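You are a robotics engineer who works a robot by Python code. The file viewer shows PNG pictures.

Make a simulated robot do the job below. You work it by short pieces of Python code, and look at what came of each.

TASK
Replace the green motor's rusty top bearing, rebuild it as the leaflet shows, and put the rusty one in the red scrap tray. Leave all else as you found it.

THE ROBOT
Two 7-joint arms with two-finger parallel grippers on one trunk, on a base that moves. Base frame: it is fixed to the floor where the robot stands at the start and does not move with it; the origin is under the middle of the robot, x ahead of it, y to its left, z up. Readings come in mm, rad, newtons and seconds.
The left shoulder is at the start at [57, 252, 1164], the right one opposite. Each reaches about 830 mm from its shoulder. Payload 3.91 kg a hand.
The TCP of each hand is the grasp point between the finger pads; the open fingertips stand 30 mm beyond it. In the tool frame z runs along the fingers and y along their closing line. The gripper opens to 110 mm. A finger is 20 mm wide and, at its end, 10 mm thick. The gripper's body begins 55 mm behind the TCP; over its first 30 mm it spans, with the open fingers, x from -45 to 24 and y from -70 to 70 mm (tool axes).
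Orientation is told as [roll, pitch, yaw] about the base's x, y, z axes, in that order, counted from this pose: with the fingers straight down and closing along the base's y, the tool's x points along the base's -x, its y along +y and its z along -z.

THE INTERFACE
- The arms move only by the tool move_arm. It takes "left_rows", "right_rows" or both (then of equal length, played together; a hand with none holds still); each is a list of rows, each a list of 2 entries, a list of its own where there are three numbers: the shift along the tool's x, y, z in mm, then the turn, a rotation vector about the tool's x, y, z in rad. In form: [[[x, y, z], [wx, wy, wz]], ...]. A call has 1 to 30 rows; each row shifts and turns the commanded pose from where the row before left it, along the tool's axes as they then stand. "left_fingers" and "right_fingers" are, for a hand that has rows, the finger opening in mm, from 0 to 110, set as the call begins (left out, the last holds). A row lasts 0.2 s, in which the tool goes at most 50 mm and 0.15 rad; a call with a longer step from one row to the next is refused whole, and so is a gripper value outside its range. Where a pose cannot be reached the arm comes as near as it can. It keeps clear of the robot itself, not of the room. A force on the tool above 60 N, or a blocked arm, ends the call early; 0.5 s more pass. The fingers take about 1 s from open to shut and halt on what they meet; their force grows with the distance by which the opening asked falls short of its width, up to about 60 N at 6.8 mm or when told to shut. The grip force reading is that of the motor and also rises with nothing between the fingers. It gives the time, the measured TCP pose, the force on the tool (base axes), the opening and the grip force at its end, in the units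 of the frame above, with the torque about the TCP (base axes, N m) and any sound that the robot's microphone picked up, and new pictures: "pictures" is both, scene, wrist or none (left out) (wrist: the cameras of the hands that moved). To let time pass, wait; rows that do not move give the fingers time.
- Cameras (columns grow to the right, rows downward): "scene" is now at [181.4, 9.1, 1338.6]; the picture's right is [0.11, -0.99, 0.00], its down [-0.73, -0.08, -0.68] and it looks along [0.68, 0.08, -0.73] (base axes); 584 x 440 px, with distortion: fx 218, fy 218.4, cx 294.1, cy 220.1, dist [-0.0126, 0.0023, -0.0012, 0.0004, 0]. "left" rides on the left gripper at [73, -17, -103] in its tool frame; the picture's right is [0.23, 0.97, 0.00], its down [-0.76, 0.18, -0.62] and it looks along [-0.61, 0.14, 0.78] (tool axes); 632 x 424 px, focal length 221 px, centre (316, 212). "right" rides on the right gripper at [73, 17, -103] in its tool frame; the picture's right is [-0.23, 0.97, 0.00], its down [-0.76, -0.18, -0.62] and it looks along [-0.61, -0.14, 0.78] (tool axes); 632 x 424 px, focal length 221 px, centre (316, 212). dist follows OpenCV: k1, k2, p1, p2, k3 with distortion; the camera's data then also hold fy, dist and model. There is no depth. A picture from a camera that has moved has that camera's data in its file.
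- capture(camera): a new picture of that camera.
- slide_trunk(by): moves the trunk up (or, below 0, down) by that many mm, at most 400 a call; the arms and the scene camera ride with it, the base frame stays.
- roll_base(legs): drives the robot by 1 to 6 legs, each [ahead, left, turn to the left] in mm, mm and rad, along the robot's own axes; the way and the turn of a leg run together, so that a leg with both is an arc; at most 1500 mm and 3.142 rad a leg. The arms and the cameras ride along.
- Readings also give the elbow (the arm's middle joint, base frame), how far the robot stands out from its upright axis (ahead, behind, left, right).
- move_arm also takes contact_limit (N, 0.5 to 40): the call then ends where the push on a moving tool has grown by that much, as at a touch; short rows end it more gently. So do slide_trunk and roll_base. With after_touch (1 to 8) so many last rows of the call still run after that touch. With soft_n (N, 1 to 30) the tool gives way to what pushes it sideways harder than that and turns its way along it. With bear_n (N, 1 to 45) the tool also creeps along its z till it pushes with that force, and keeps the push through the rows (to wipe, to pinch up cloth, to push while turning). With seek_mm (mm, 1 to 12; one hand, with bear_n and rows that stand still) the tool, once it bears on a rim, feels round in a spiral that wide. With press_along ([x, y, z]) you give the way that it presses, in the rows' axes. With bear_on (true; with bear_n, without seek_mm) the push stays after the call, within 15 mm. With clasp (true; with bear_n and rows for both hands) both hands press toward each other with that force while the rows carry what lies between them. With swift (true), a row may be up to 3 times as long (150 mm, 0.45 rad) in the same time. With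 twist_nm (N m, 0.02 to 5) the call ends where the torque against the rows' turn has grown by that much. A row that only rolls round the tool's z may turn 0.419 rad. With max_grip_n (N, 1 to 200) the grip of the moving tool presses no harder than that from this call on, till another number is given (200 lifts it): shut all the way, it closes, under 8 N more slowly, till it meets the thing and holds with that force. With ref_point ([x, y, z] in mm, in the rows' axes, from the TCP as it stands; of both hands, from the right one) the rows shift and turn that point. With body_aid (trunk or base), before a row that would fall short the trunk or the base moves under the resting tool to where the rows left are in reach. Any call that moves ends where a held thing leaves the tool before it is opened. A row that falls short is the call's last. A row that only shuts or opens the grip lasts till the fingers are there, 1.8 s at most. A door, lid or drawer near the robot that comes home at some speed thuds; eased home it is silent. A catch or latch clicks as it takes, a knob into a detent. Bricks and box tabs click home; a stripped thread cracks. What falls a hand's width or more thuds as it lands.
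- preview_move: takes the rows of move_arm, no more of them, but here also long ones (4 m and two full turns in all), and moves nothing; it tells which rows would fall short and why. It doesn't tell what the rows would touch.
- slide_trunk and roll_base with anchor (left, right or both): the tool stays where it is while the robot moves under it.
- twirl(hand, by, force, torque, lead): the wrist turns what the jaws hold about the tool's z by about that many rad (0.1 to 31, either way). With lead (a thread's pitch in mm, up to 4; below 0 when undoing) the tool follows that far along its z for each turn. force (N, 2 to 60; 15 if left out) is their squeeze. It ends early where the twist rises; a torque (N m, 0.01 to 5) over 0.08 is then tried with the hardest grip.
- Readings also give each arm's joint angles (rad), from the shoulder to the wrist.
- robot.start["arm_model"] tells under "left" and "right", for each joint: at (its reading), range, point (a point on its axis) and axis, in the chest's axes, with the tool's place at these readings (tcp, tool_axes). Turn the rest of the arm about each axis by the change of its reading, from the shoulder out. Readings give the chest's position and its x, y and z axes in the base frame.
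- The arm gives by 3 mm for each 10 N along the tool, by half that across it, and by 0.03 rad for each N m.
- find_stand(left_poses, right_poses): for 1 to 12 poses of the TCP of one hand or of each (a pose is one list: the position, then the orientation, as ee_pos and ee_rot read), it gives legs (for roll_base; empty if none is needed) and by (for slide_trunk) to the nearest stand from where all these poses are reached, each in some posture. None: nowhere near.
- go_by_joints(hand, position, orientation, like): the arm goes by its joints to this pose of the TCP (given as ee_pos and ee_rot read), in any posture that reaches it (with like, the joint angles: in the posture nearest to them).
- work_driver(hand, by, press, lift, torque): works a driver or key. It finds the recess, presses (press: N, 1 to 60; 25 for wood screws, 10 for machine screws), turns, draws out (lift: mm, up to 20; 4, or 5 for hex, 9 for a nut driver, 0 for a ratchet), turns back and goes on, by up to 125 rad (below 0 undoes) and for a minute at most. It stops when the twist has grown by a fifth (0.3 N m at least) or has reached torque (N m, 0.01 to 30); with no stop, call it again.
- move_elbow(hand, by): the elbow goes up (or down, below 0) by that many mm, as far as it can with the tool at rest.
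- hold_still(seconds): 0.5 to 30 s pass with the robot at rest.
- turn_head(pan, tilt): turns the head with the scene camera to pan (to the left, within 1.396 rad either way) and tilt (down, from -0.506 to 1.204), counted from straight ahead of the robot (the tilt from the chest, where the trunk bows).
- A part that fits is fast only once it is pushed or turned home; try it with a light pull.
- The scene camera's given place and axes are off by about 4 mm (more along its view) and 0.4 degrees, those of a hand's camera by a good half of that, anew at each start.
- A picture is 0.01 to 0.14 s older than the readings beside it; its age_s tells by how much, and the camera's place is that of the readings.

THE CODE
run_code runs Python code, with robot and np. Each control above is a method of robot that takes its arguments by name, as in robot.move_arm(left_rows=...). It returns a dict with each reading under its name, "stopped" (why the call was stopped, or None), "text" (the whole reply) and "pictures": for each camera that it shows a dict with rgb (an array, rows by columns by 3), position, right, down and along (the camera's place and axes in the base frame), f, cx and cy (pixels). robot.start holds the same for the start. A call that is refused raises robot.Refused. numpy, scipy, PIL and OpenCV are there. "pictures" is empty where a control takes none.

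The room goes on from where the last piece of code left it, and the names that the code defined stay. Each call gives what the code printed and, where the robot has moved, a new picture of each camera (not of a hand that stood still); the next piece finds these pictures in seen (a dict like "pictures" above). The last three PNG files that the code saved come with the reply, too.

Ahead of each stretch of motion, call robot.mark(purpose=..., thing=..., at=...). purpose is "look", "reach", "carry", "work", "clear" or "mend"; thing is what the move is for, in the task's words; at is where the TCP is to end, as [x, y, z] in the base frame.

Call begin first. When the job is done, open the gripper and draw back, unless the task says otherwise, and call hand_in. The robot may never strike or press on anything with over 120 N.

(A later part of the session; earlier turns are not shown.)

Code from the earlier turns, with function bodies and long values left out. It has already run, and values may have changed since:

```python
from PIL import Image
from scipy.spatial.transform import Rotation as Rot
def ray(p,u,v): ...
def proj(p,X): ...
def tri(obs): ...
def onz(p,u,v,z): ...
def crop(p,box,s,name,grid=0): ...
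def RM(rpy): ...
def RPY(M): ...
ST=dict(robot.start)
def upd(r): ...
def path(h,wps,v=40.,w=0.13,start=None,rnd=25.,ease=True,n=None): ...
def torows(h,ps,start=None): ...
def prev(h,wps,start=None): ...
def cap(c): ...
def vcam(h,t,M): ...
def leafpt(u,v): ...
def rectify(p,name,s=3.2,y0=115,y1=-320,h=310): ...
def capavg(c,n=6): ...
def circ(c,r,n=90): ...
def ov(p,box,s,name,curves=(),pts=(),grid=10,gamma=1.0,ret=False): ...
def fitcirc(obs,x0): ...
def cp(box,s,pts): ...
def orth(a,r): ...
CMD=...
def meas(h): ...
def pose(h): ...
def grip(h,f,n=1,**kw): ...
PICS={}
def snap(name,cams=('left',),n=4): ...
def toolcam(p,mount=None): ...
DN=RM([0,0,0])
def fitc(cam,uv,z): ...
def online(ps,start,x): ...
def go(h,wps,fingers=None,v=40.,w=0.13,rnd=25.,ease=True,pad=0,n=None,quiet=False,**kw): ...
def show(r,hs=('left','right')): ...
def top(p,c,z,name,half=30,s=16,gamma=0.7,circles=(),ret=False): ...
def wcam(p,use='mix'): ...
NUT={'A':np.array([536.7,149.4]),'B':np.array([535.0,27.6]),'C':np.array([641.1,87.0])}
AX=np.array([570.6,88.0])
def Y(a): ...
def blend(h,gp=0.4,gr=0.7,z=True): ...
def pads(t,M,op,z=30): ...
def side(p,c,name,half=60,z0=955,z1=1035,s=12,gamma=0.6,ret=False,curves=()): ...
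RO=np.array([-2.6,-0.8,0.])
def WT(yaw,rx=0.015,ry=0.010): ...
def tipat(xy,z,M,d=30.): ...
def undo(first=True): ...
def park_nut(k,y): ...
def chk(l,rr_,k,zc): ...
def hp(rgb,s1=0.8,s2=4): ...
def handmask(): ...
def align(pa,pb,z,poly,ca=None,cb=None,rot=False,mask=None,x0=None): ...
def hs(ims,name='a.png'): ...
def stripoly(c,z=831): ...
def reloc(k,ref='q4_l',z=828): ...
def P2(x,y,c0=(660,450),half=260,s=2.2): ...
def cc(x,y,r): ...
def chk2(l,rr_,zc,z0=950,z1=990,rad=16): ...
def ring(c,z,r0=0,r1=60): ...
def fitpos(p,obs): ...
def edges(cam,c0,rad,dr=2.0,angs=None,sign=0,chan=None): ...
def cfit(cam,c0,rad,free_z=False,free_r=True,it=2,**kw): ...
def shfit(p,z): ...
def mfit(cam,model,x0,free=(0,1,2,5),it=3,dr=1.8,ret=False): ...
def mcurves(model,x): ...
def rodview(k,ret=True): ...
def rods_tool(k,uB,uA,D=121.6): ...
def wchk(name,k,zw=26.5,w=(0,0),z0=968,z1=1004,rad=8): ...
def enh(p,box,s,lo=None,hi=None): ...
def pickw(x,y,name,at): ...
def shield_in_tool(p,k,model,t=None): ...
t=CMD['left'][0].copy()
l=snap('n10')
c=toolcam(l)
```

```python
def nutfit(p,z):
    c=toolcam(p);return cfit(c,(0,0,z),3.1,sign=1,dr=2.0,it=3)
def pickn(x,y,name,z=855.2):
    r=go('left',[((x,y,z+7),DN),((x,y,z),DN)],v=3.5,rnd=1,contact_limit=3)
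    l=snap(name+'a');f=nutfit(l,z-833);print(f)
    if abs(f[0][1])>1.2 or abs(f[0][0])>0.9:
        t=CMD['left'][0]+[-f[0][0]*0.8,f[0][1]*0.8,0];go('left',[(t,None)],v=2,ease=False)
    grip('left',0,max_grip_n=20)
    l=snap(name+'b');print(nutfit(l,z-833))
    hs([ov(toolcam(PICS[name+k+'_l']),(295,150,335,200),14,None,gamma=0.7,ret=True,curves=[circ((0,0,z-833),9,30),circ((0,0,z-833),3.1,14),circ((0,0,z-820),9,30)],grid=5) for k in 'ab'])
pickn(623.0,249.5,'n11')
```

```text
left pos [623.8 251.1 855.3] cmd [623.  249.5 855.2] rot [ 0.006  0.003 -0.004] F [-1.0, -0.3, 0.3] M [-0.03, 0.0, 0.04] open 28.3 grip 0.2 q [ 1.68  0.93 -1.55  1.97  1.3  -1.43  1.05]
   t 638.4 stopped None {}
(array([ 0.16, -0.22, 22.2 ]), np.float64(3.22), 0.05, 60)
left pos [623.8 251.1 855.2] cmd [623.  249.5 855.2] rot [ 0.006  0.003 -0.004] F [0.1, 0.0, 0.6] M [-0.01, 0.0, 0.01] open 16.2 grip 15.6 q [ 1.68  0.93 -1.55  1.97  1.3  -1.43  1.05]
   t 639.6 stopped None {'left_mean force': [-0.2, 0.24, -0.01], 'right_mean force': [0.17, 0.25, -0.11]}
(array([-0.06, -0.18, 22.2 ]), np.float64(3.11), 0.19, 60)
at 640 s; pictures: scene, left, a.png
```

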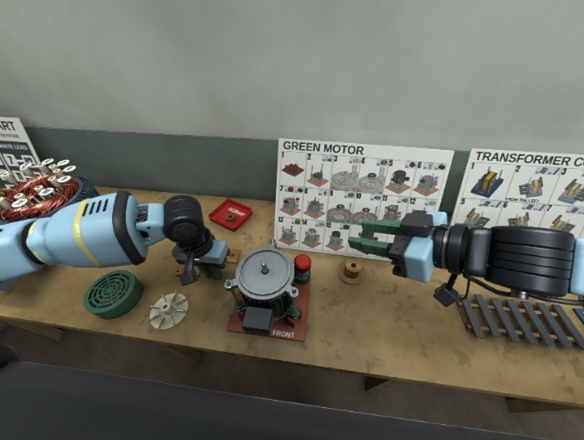

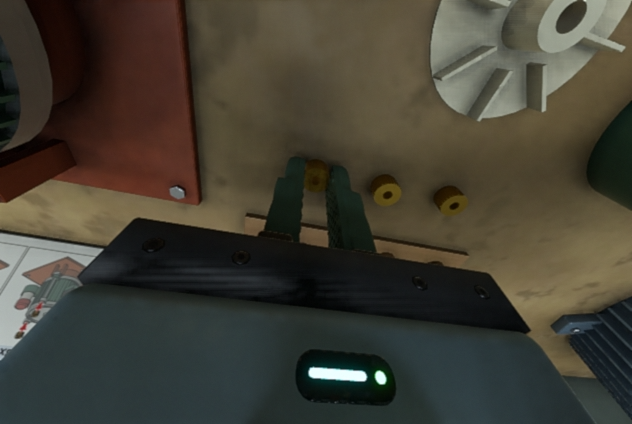

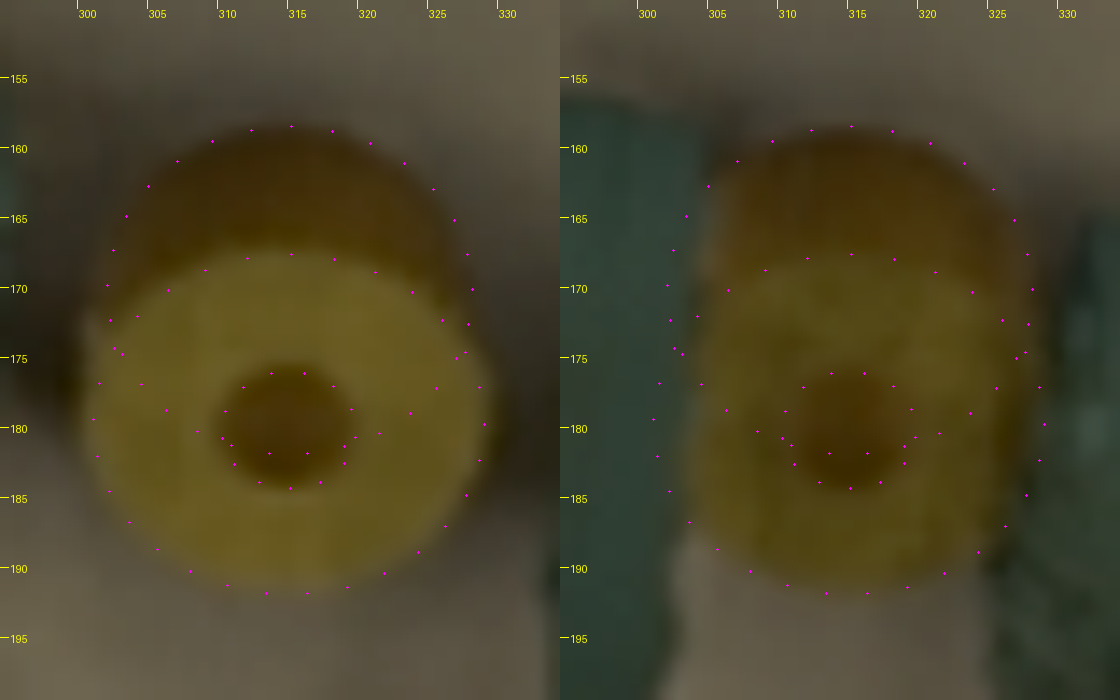

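```python
def nchk(name,k,zb=35.2,z0=968,z1=1008):
    l,rr_=snap(name,('left','right'));t,M=CMD['left'];c=toolcam(l)
    a=side(rr_,NUT[k]+RO[:2],None,half=20,z0=z0,z1=z1,s=20,ret=True,curves=pads(t+RO,M,ST['left_opening']))
    b=ov(c,(292,135,338,195),(z1-z0)*20/60,None,gamma=0.7,ret=True,curves=[circ((0,0,zb-13),9,30),circ((0,0,zb),9,30)[[*range(8),*range(22,30)]],circ((0,0,t[2]-975),8,36)[[*range(10),*range(26,36)]],circ((0,0,t[2]-961.5),9,36)[[*range(10),*range(26,36)]]],grid=5)
    hs([a,b]);return c
robot.mark(purpose='carry',thing='thumb nut',at=[535,27.3,1014.5])
r=go('left',[((622,248,960),None),((605,170,1058),Y(0.25)),((534.9,27.4,1058),Y(0.62)),((534.9,27.4,1026),Y(0.62))],v=38,rnd=25)
c=nchk('n12','B')
```

```text
left pos [ 535.6   28.7 1024.3] cmd [ 534.9   27.4 1026. ] rot [-0.003 -0.002  0.621] F [-0.6, -0.4, -0.3] M [0.01, -0.04, -0.01] open 16.1 grip 17.1 q [ 2.04  0.34 -1.45  2.09  1.67 -1.67  2.37]
   t 642.6 stopped None {}
at 643 s; pictures: scene, left, a.png
```

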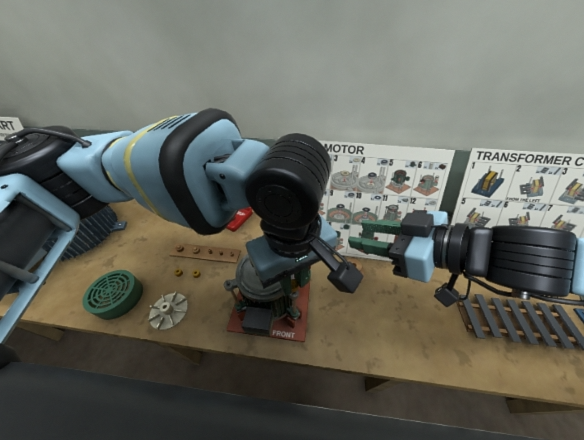

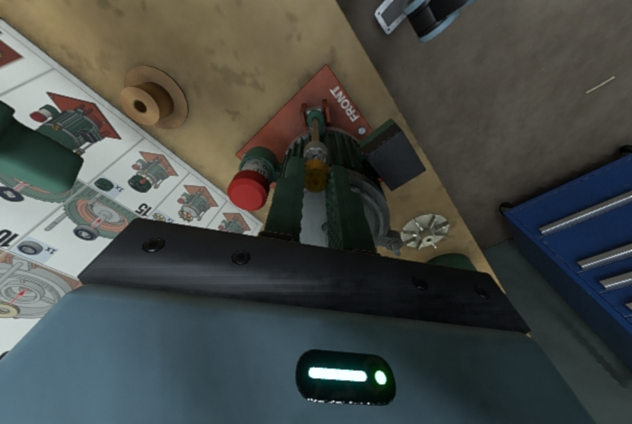

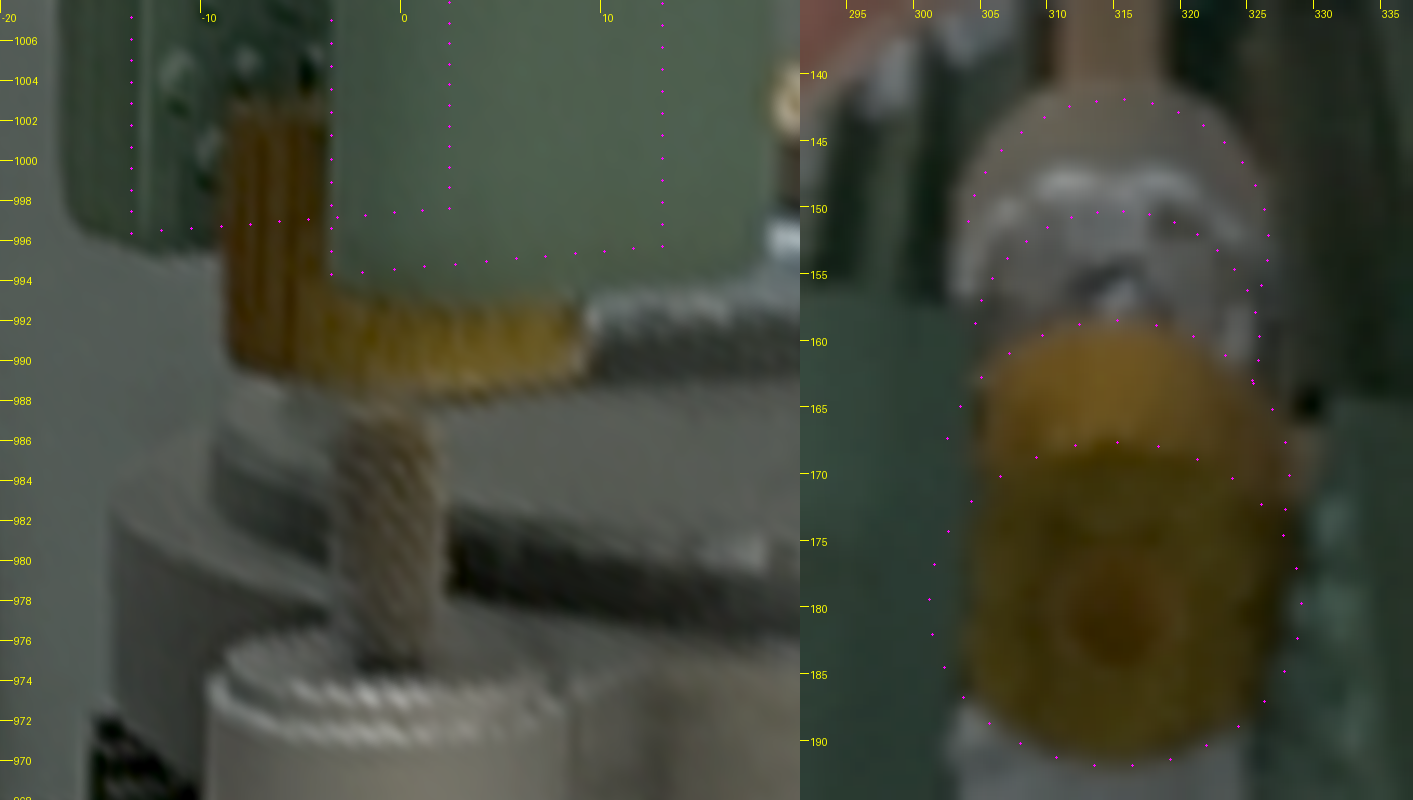

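```python
t=CMD['left'][0].copy()
r=go('left',[(t+[-0.5,-0.95,-0.8],None),(t+[-0.5,-0.95,-13],None)],v=1.0,rnd=0.1,ease=False,contact_limit=3)
c=nchk('n13','B')
```

```text
left pos [ 535.6   28.1 1014.2] cmd [ 534.4   26.4 1014.2] rot [-0.003  0.     0.618] F [0.0, -0.1, 0.1] M [0.0, 0.01, 0.0] open 16.1 grip 17.6 q [ 2.02  0.34 -1.46  2.09  1.65 -1.66  2.37]
   t 646.1 stopped stopped in row 14 (left hand): the force on the tool changed by as much as was asked; the commanded pose now lies on the row's line, as far along as the tool got {}
at 646 s; pictures: scene, left, a.png
```

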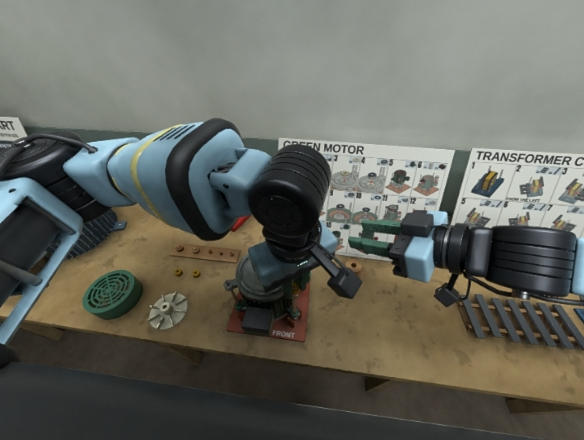

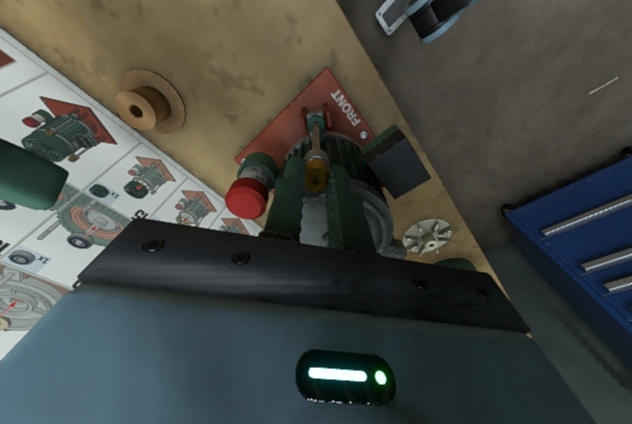

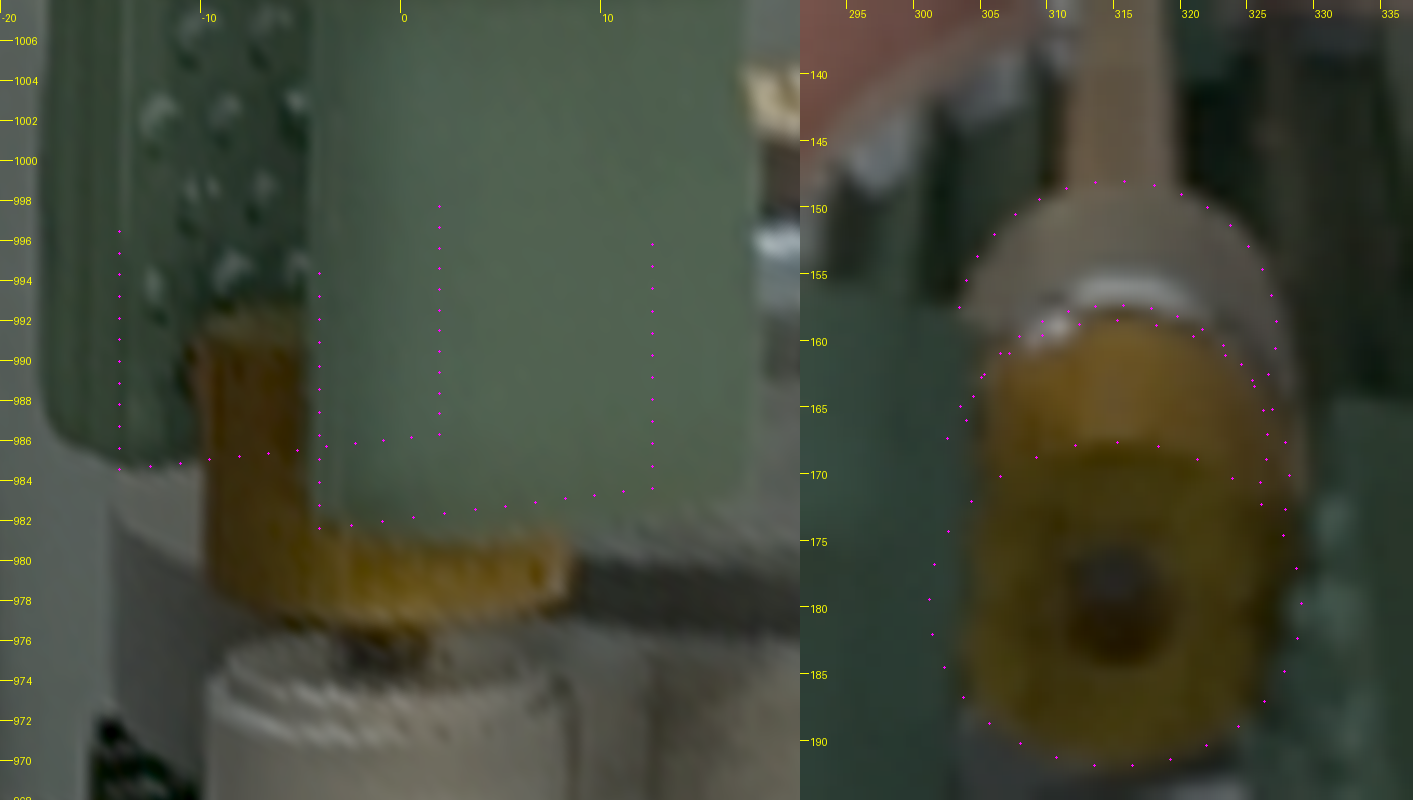

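```python
robot.mark(purpose='work',thing='thumb nut',at=[535,27.3,1010])
t=CMD['left'][0].copy()
go('left',[(t+[0.1,0.1,-0.8],None)],v=1,ease=False)
r=upd(robot.twirl(hand='left',by=31,force=20,lead=1.0));CMD['left']=meas('left');print(r['text'])
c=nchk('n14','B')
```

```text
left pos [ 535.6   28.1 1014.2] cmd [ 534.5   26.6 1013.4] rot [-0.005  0.     0.618] F [0.5, -1.6, 3.1] M [0.01, 0.02, -0.03] open 16.1 grip 18.6 q [ 2.02  0.34 -1.46  2.09  1.65 -1.66  2.37]
   t 646.4 stopped None {}
time_s: 711.2
left_ee_pos: [534.4, 27.2, 1010.8]
left_ee_rot: [-0.003, 0.011, 2.002]
left_ft_force: [-0.6, -0.5, 0.1]
left_mean force: [-0.05, -0.12, -0.02]
left_moment: [0.0, 0.0, 0.0]
left_opening: 25.7
left_grasp_force: 0.0
left_joint angles: [1.765, 0.29, -1.229, 2.098, 1.506, -1.909, -2.524]
left_elbow: [559.0, 320.8, 1099.5]
right_ee_pos: [623.1, -102.0, 1042.1]
right_ee_rot: [0.004, -1.101, 1.003]
right_ft_force: [-0.3, 0.1, 0.5]
right_mean force: [-0.08, 0.23, -0.17]
right_moment: [0.02, 0.04, -0.02]
right_opening: 41.2
right_grasp_force: 0.0
right_joint angles: [2.183, 1.052, -1.916, 2.37, -2.382, 0.394, -2.292]
right_elbow: [427.0, -525.2, 1189.6]
trunk travel left (down, up): [-425.0, 90.0]
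robot x, y, heading: [181.0, 0.4, -0.001]
stands out: [485.0, 280.0, 389.0, 597.0]
chest position: [219.2, -0.3, 1171.5]
chest axes: [[0.9126, -0.0008, -0.4088], [0.0009, 1.0, 0.0], [0.4088, -0.0004, 0.9126]]
head pan, tilt: [0.113, 0.819]
fingers rolled: 23.736
strokes: 8
at 711 s; pictures: scene, left, a.png
```

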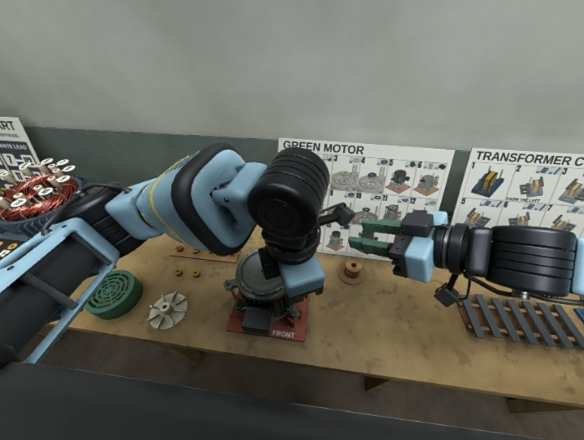

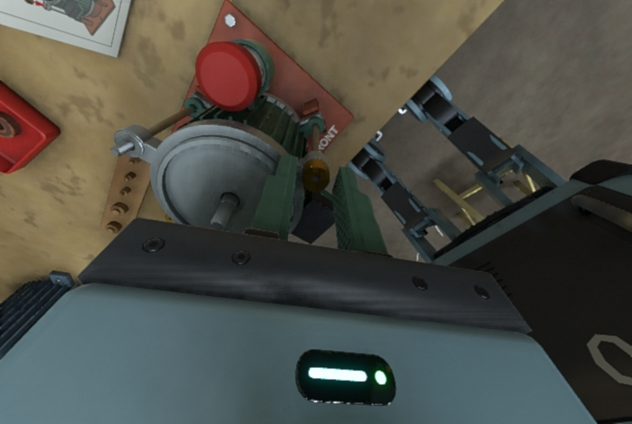

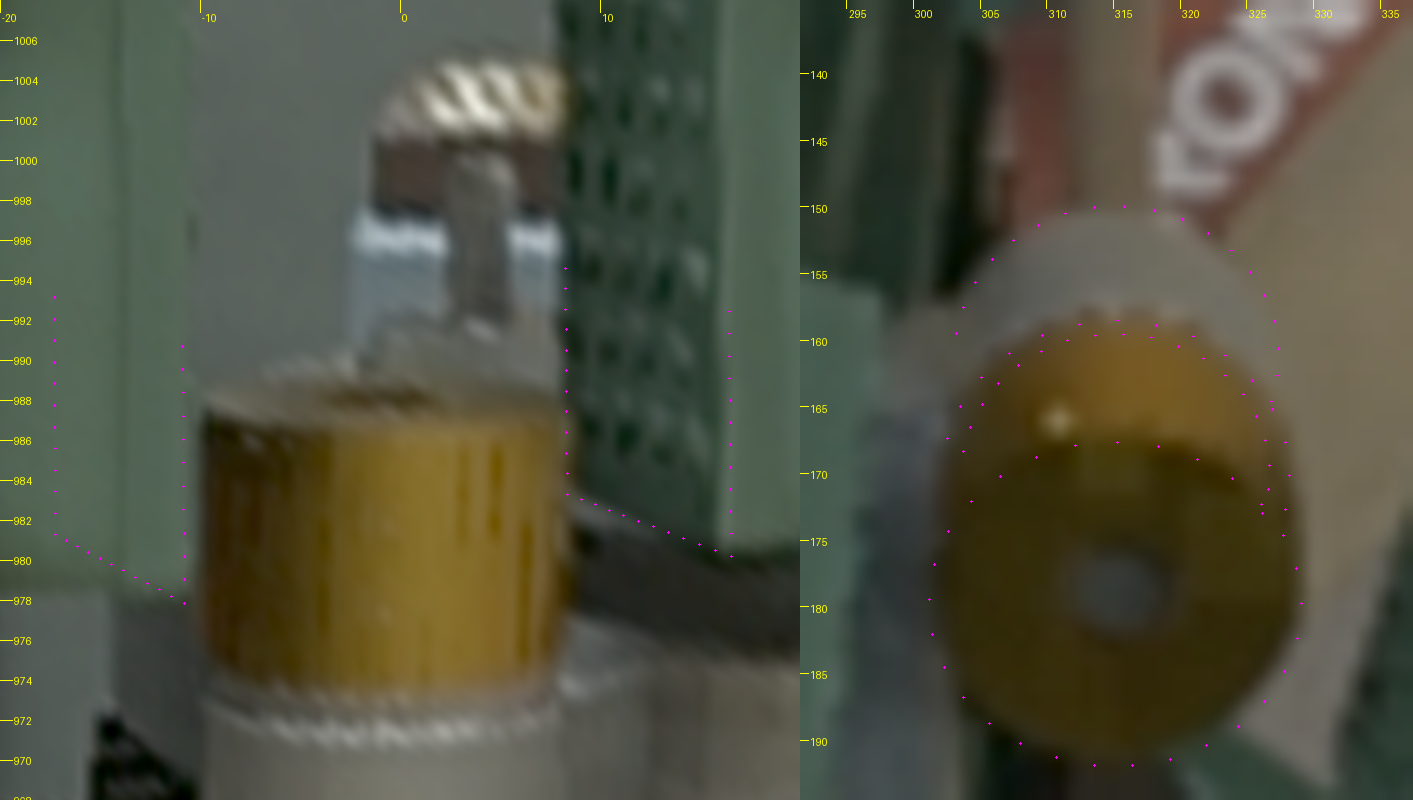

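```python
r=upd(robot.twirl(hand='left',by=12,force=20,lead=1.0,torque=0.5));CMD['left']=meas('left');print(r['text'])
c=nchk('n15','B')
```

```text
time_s: 780.2
left_ee_pos: [534.6, 28.4, 1011.1]
left_ee_rot: [0.004, -0.007, -2.427]
left_ft_force: [0.9, -0.1, -1.0]
left_mean force: [-0.05, -0.05, 0.0]
left_moment: [-0.01, -0.01, -0.02]
left_opening: 26.4
left_grasp_force: 0.0
left_joint angles: [1.703, 0.269, -1.176, 2.093, 1.475, -1.97, -0.677]
left_elbow: [556.1, 314.4, 1077.9]
right_ee_pos: [623.1, -102.0, 1042.1]
right_ee_rot: [0.004, -1.101, 1.003]
right_ft_force: [0.9, 0.5, 0.0]
right_mean force: [-0.05, 0.08, 0.09]
right_moment: [-0.02, 0.05, -0.01]
right_opening: 41.2
right_grasp_force: 0.0
right_joint angles: [2.183, 1.052, -1.916, 2.37, -2.382, 0.394, -2.292]
right_elbow: [427.0, -525.2, 1189.6]
trunk travel left (down, up): [-425.0, 90.0]
robot x, y, heading: [181.0, 0.4, -0.001]
stands out: [485.0, 280.0, 384.0, 597.0]
chest position: [219.2, -0.3, 1171.5]
chest axes: [[0.9126, -0.0008, -0.4088], [0.0009, 1.0, 0.0], [0.4088, -0.0004, 0.9126]]
head pan, tilt: [0.113, 0.819]
fingers rolled: 10.158
strokes: 8
stopped: it turns too hard, or the strokes slip, at about 0.32 N m
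at 780 s; pictures: scene, left, a.png
```

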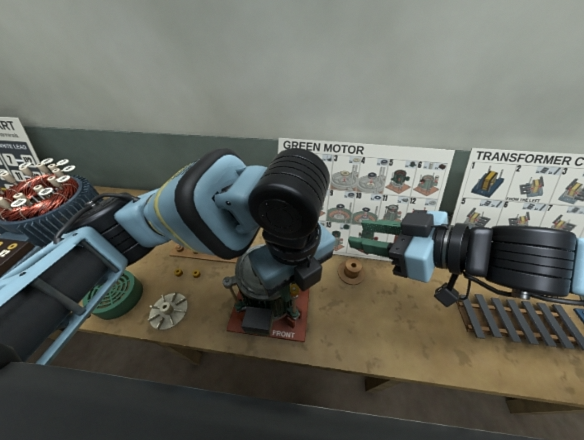

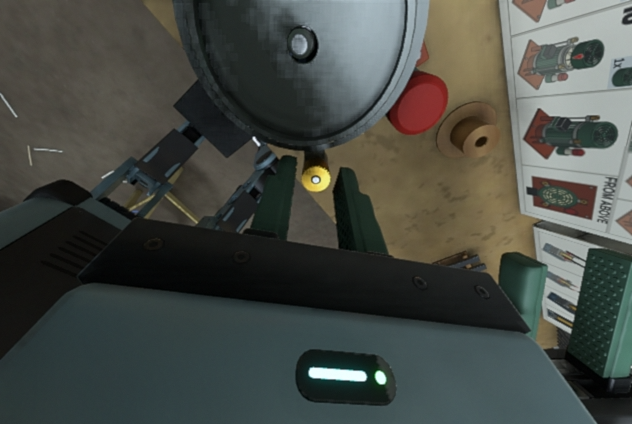

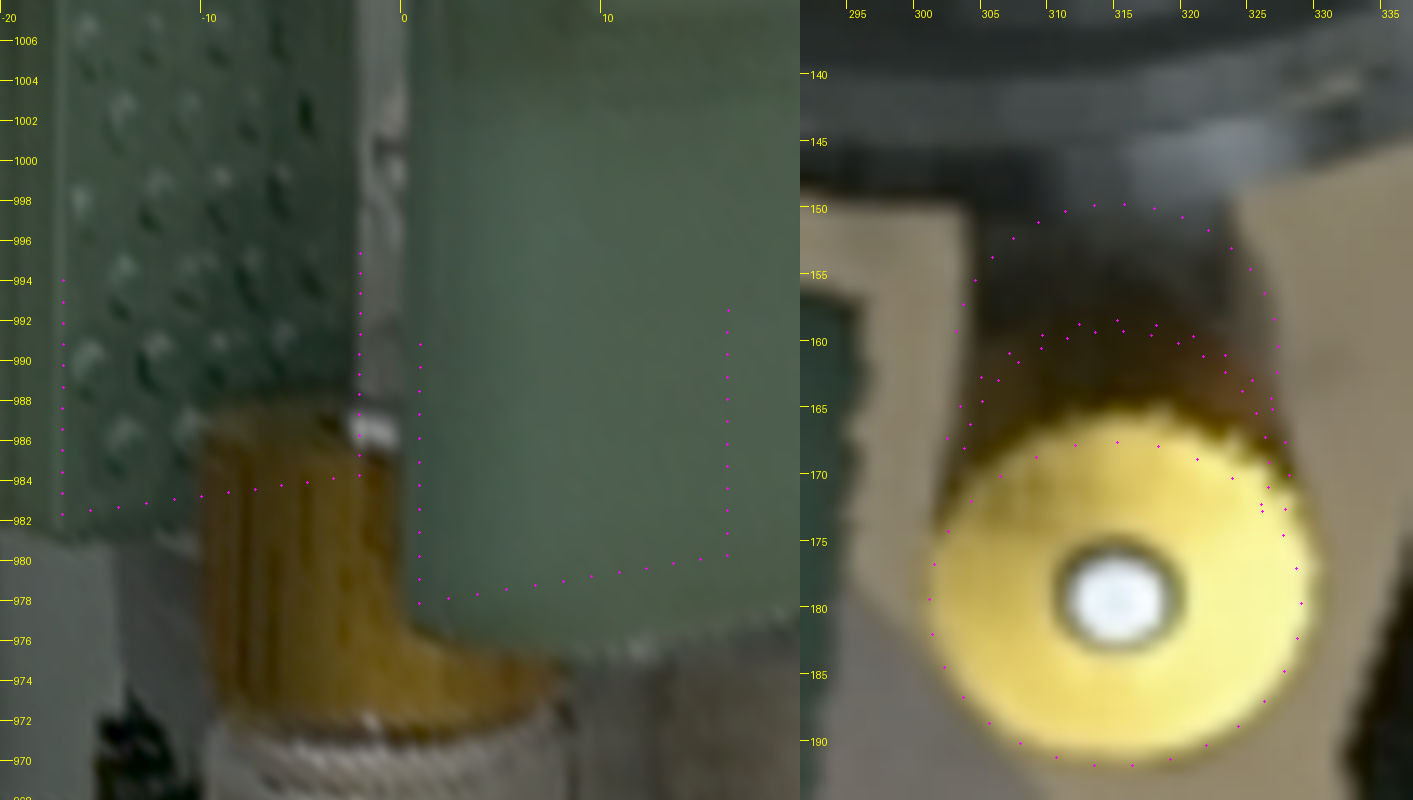

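```python
snap('n15b',('right','scene'),n=8)
ims=[side(PICS[k],NUT['B']+RO[:2],None,half=16,z0=952,z1=996,s=14,ret=True) for k in('f4_r','b1_r','n13_r','n14_r','n15b_r')]
hs(ims,'a.png')
a=side(PICS['n15b_r'],AX+RO[:2],None,half=85,z0=925,z1=1010,s=9,ret=True);a0=side(PICS['f4_r'],AX+RO[:2],None,half=85,z0=925,z1=1010,s=9,ret=True)
Image.fromarray(np.vstack([np.array(a),np.array(a0)])).save('b.png')
```

```text
at 780 s; pictures: b.png
```

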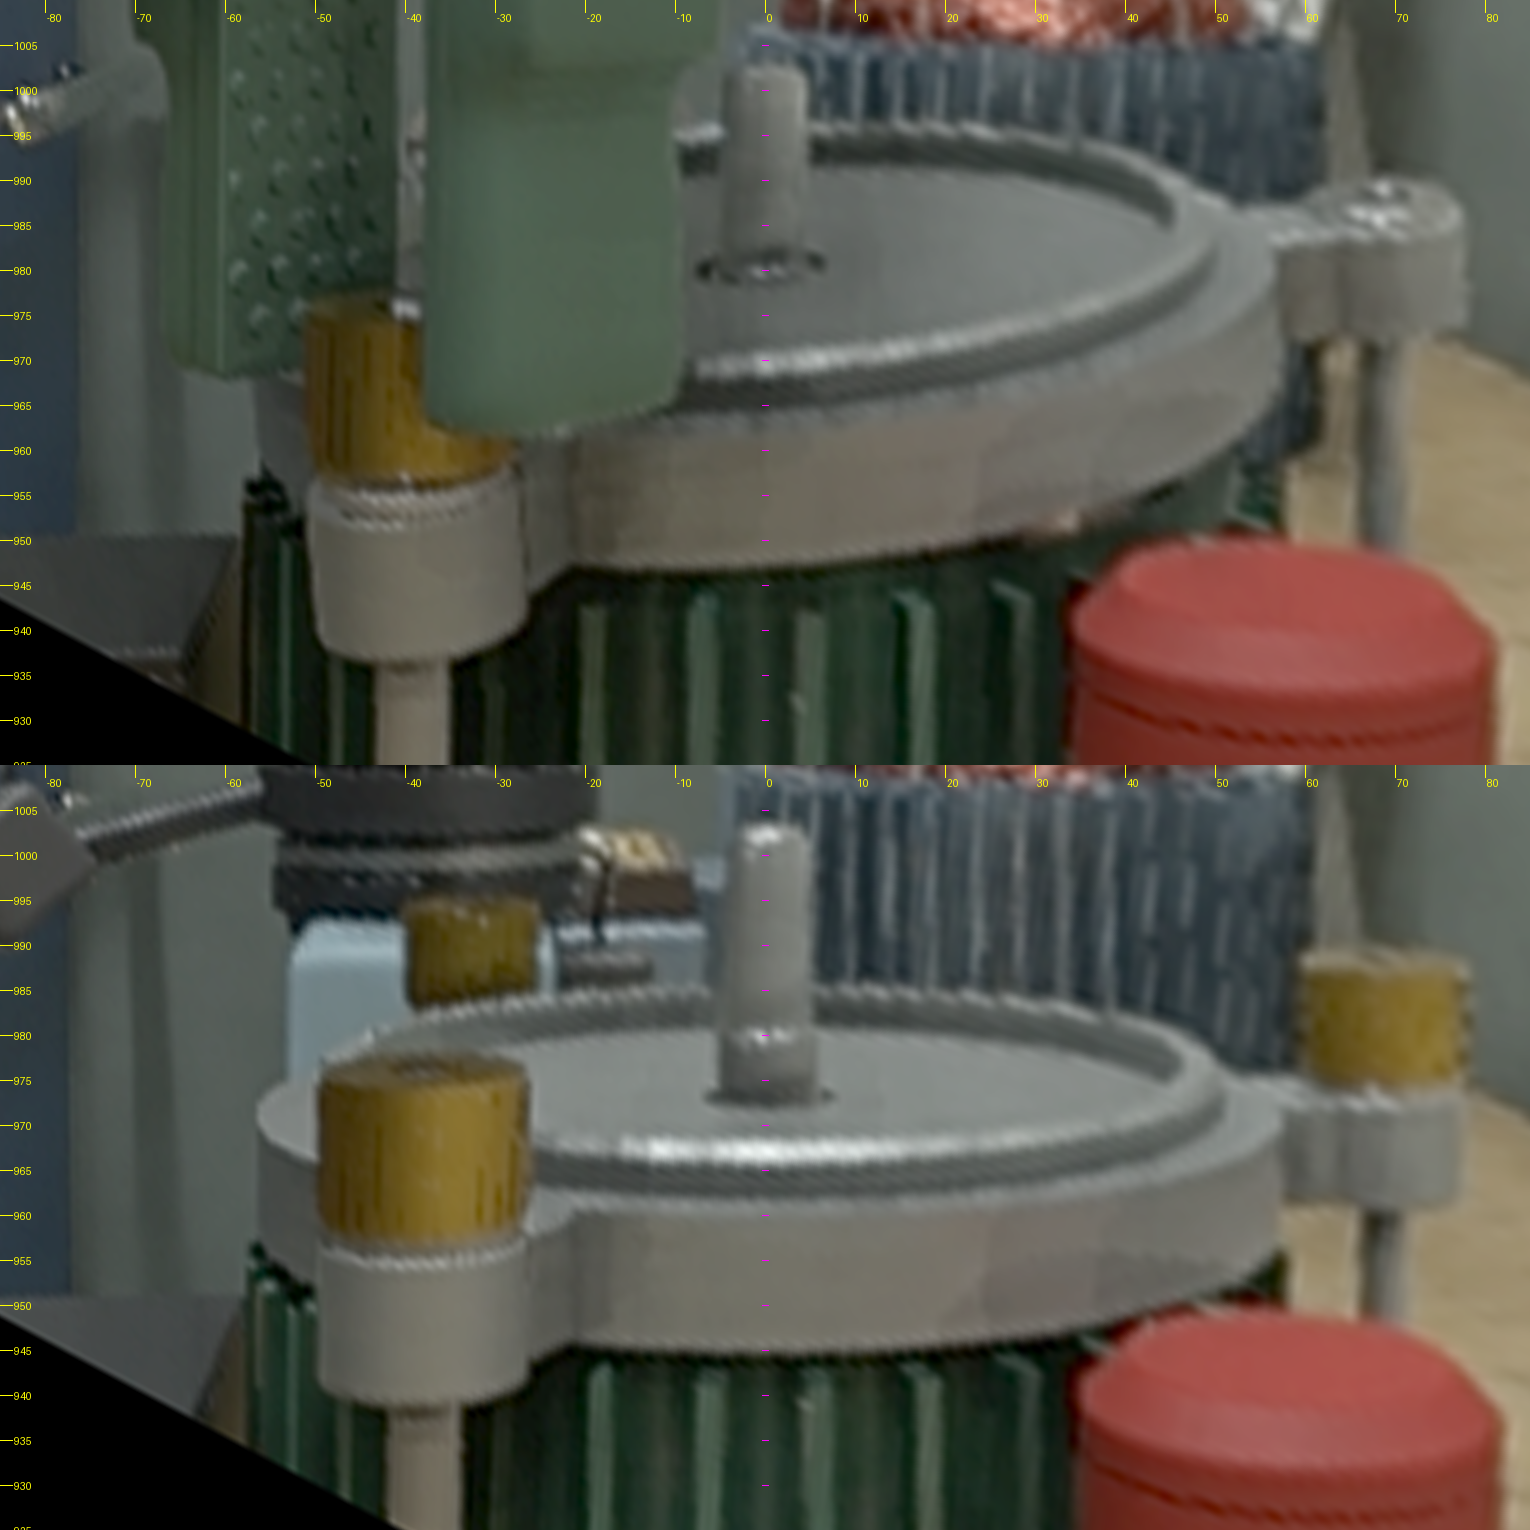

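```python
a=side(PICS['n14_r'],AX+RO[:2],None,half=85,z0=925,z1=1010,s=9,ret=True);a0=side(PICS['n13_r'],AX+RO[:2],None,half=85,z0=925,z1=1010,s=9,ret=True)
Image.fromarray(np.vstack([np.array(a),np.array(a0)])).save('b.png')
ov(PICS['n15b_s'],(215,225,320,330),11,'c.png',gamma=0.8)
hs([side(PICS['n15b_r'],NUT['C']+RO[:2],None,half=16,z0=962,z1=1000,s=18,ret=True),side(PICS['n15b_r'],NUT['A']+RO[:2],None,half=16,z0=962,z1=1000,s=18,ret=True)],'d.png')
```

```text
at 780 s; pictures: b.png, c.png, d.png
```

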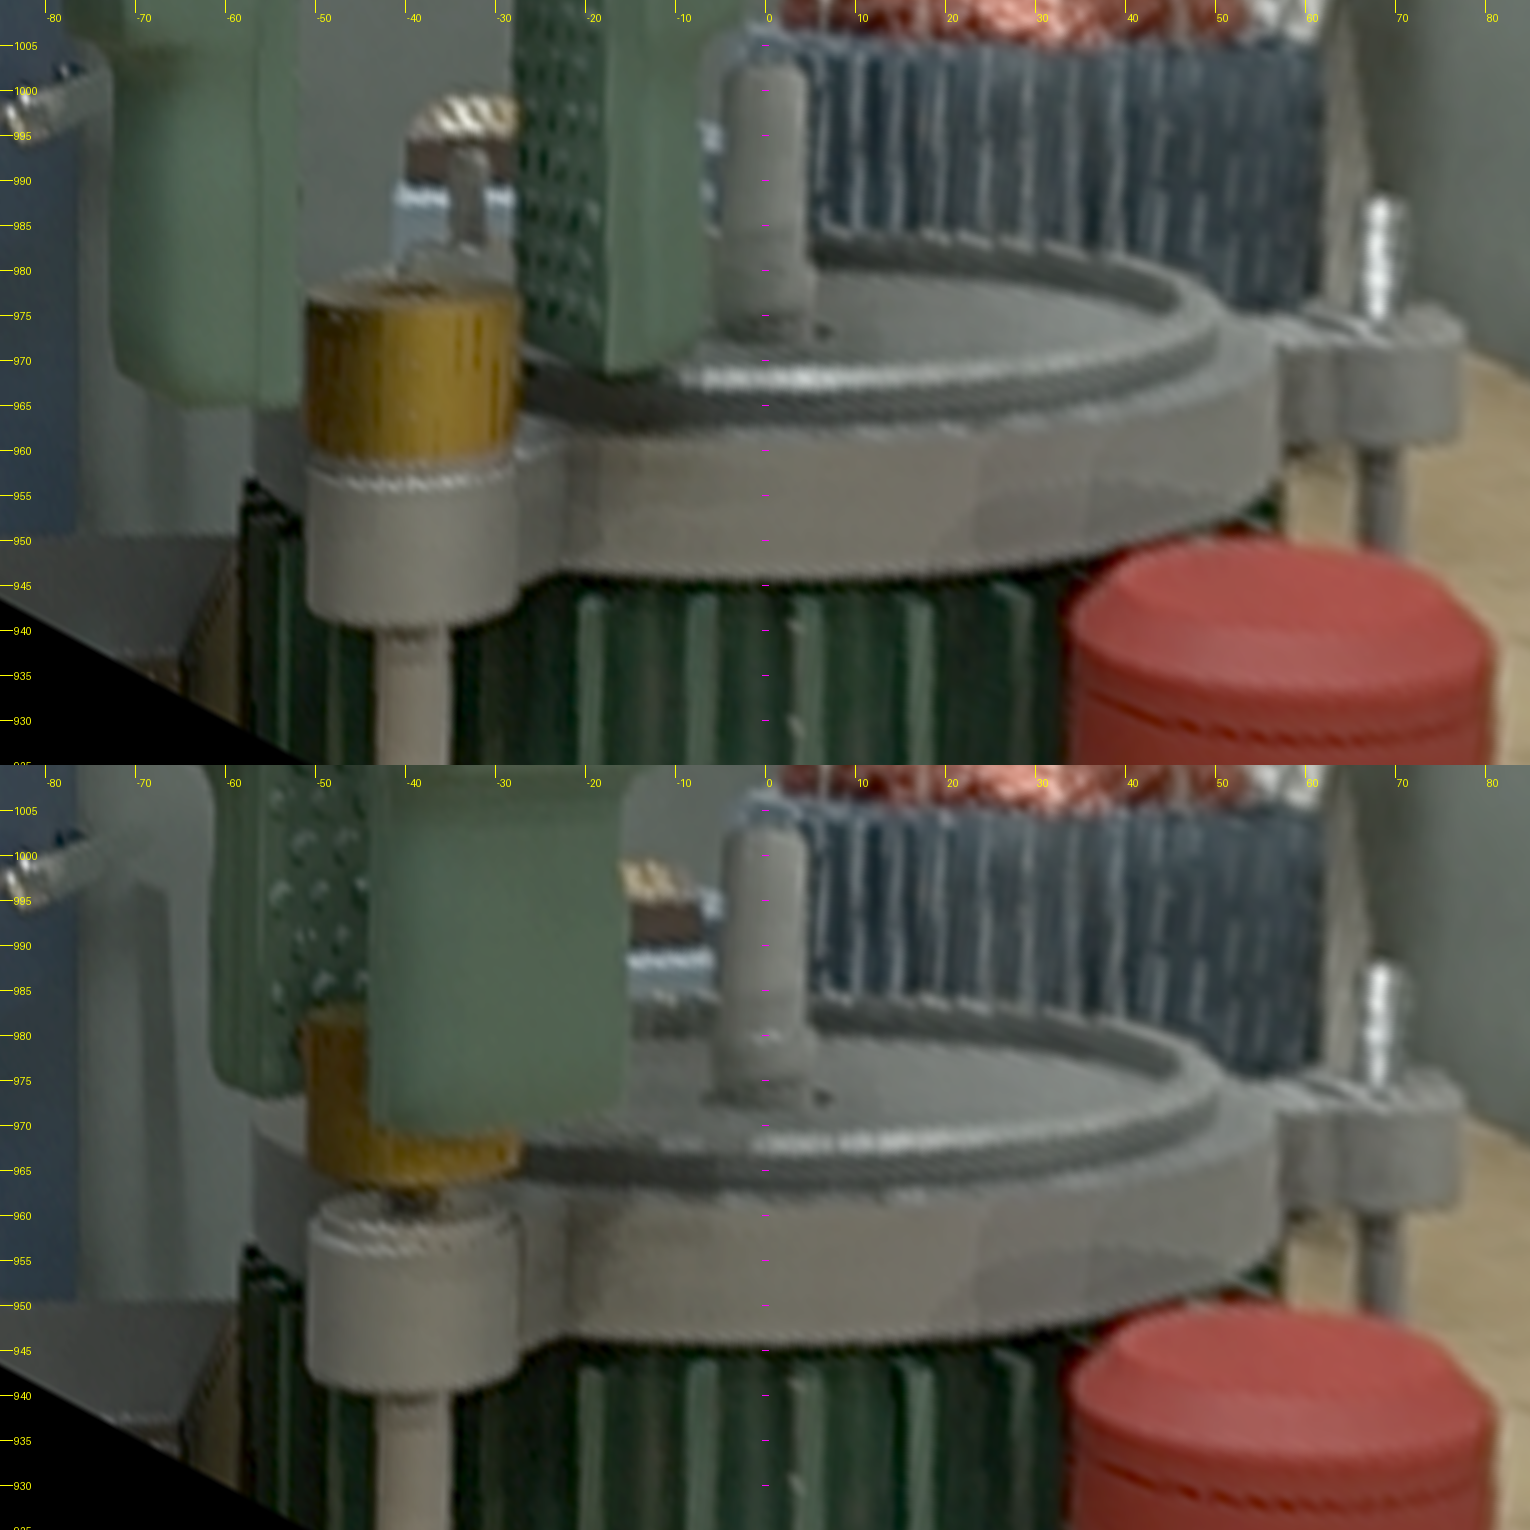

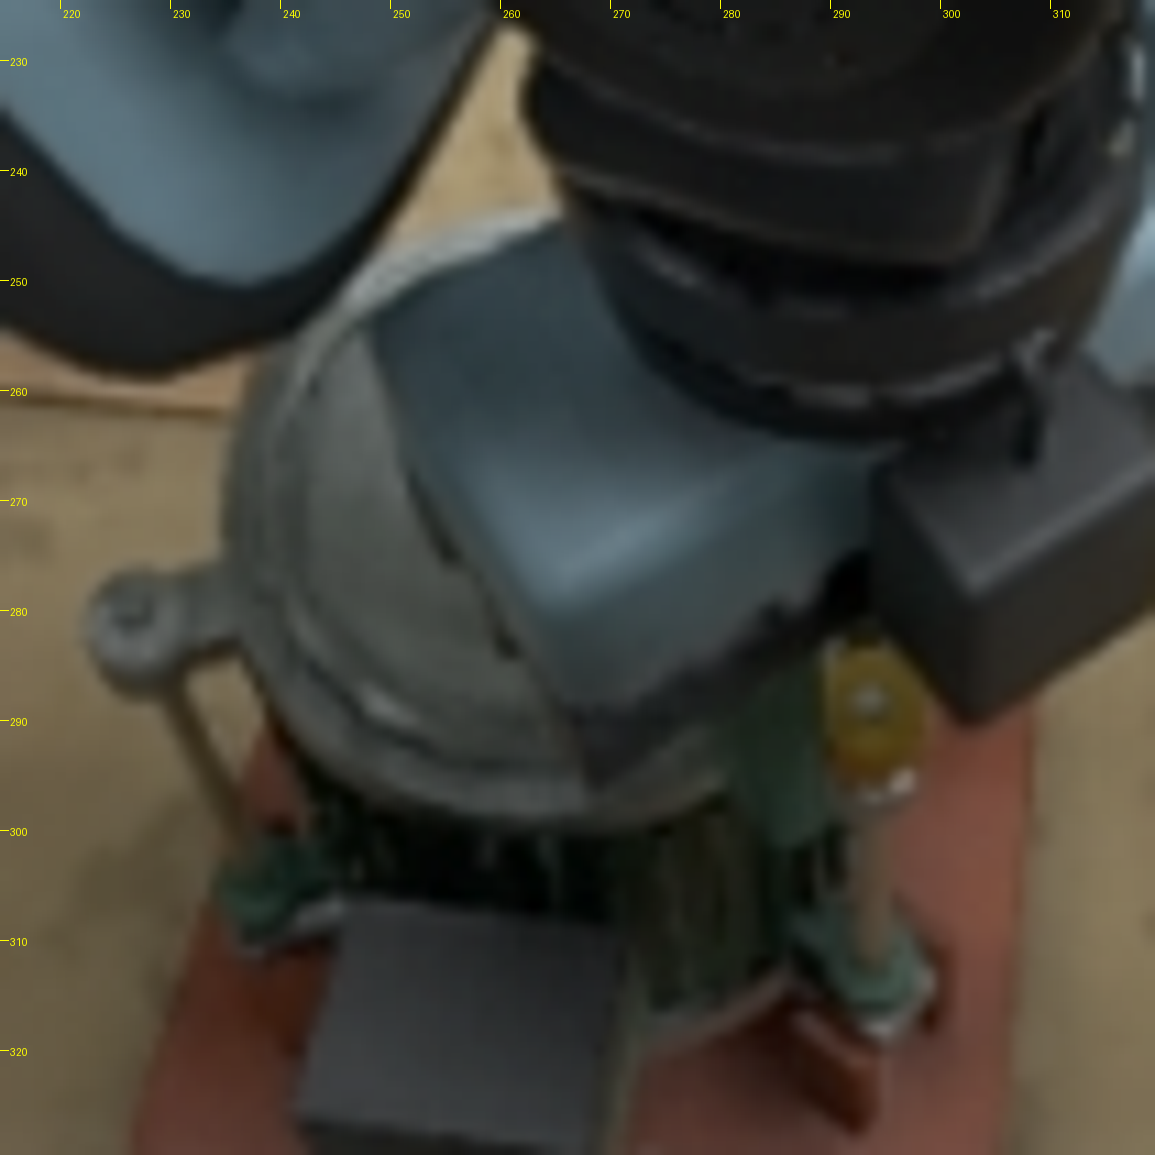

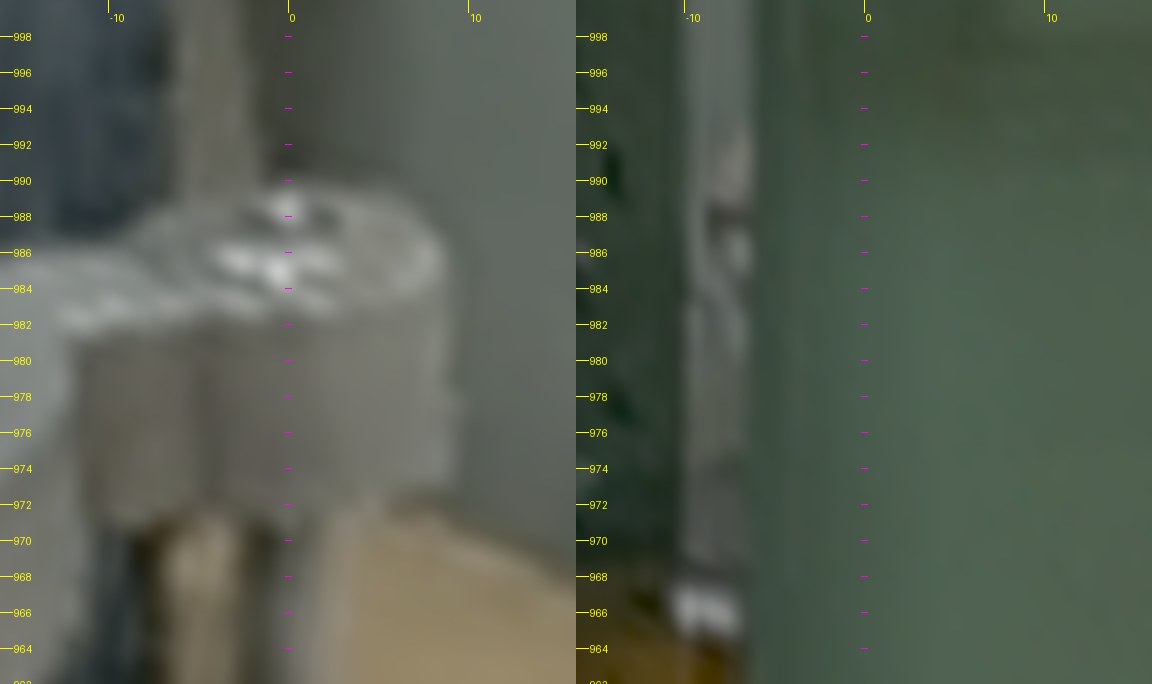

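View /workdir/runs/start0/a.png

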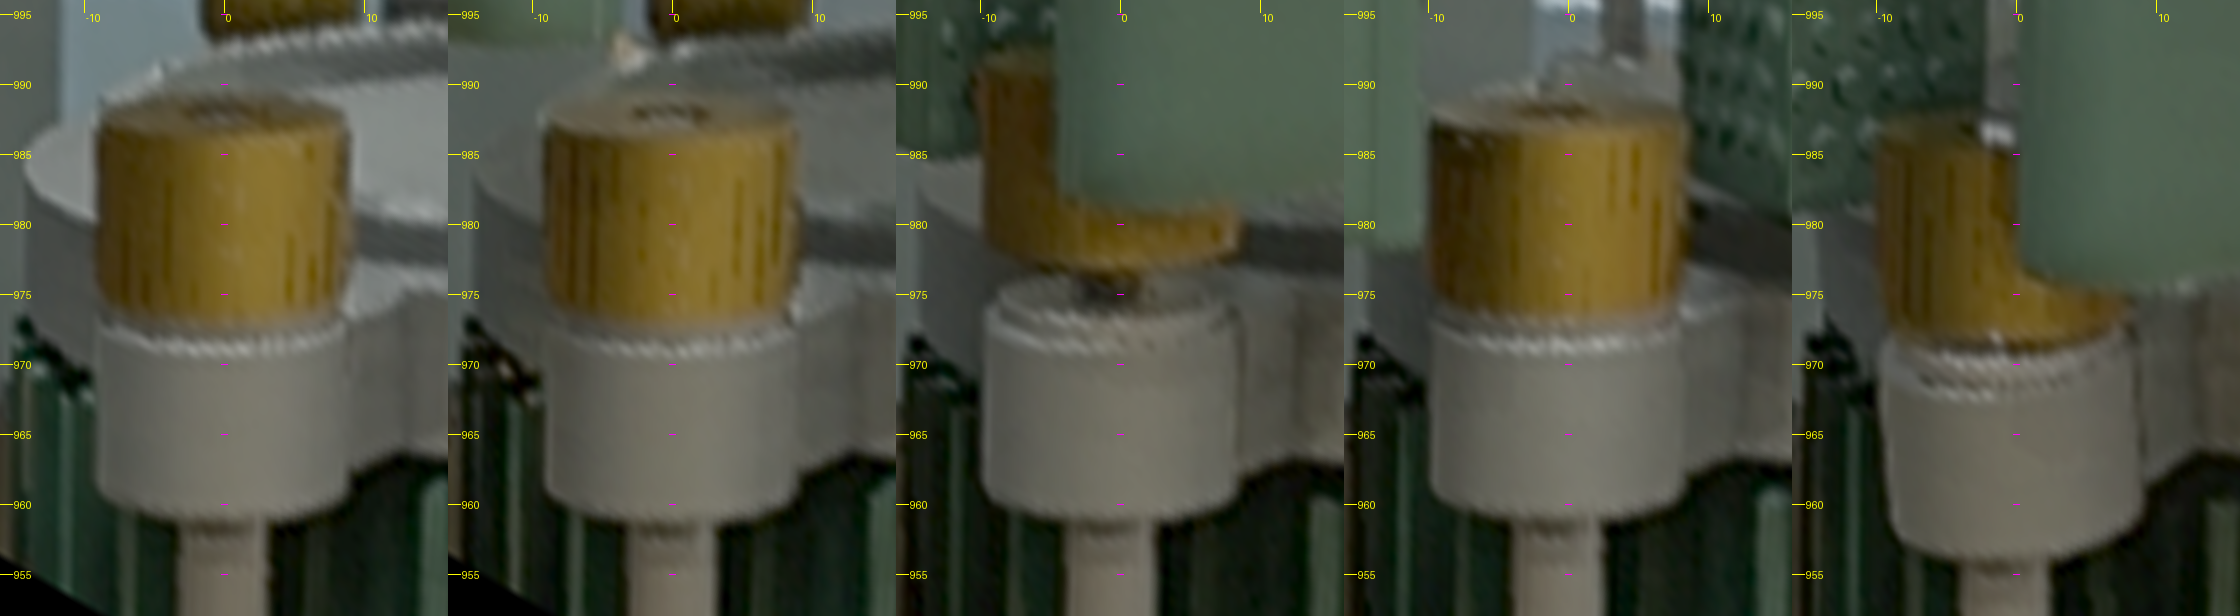

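```python
robot.mark(purpose='mend',thing='thumb nut',at=[535,27.3,1012])
r=upd(robot.twirl(hand='left',by=-10.3,force=20,lead=-1.0,torque=0.8));CMD['left']=meas('left');print(r['text'])
c=nchk('n16','B')
a=side(PICS['n16_r'],AX+RO[:2],None,half=85,z0=925,z1=1010,s=9,ret=True);a0=side(PICS['n14_r'],AX+RO[:2],None,half=85,z0=925,z1=1010,s=9,ret=True)
Image.fromarray(np.vstack([np.array(a),np.array(a0)])).save('b.png')
```

```text
time_s: 824.4
left_ee_pos: [534.7, 27.6, 1010.4]
left_ee_rot: [0.003, -0.02, -1.542]
left_ft_force: [-0.1, 0.3, 0.0]
left_mean force: [-0.17, 0.01, -0.13]
left_moment: [0.01, 0.0, -0.01]
left_opening: 27.2
left_grasp_force: 0.0
left_joint angles: [1.74, 0.29, -1.203, 2.103, 1.494, -1.923, 0.211]
left_elbow: [560.1, 318.7, 1092.0]
right_ee_pos: [623.1, -102.0, 1042.1]
right_ee_rot: [0.004, -1.101, 1.003]
right_ft_force: [0.3, 0.0, -0.4]
right_mean force: [-0.26, -0.04, -0.09]
right_moment: [0.01, 0.01, 0.01]
right_opening: 41.2
right_grasp_force: 0.0
right_joint angles: [2.189, 1.054, -1.916, 2.372, -2.377, 0.396, -2.293]
right_elbow: [426.7, -526.5, 1188.2]
trunk travel left (down, up): [-424.0, 90.0]
robot x, y, heading: [181.0, 0.4, -0.001]
stands out: [485.0, 281.0, 390.0, 597.0]
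chest position: [219.9, -0.5, 1170.0]
chest axes: [[0.9118, -0.0008, -0.4105], [0.0009, 1.0, 0.0], [0.4105, -0.0004, 0.9118]]
head pan, tilt: [0.113, 0.819]
fingers rolled: -10.297
strokes: 5
at 824 s; pictures: scene, left, a.png, b.png
```

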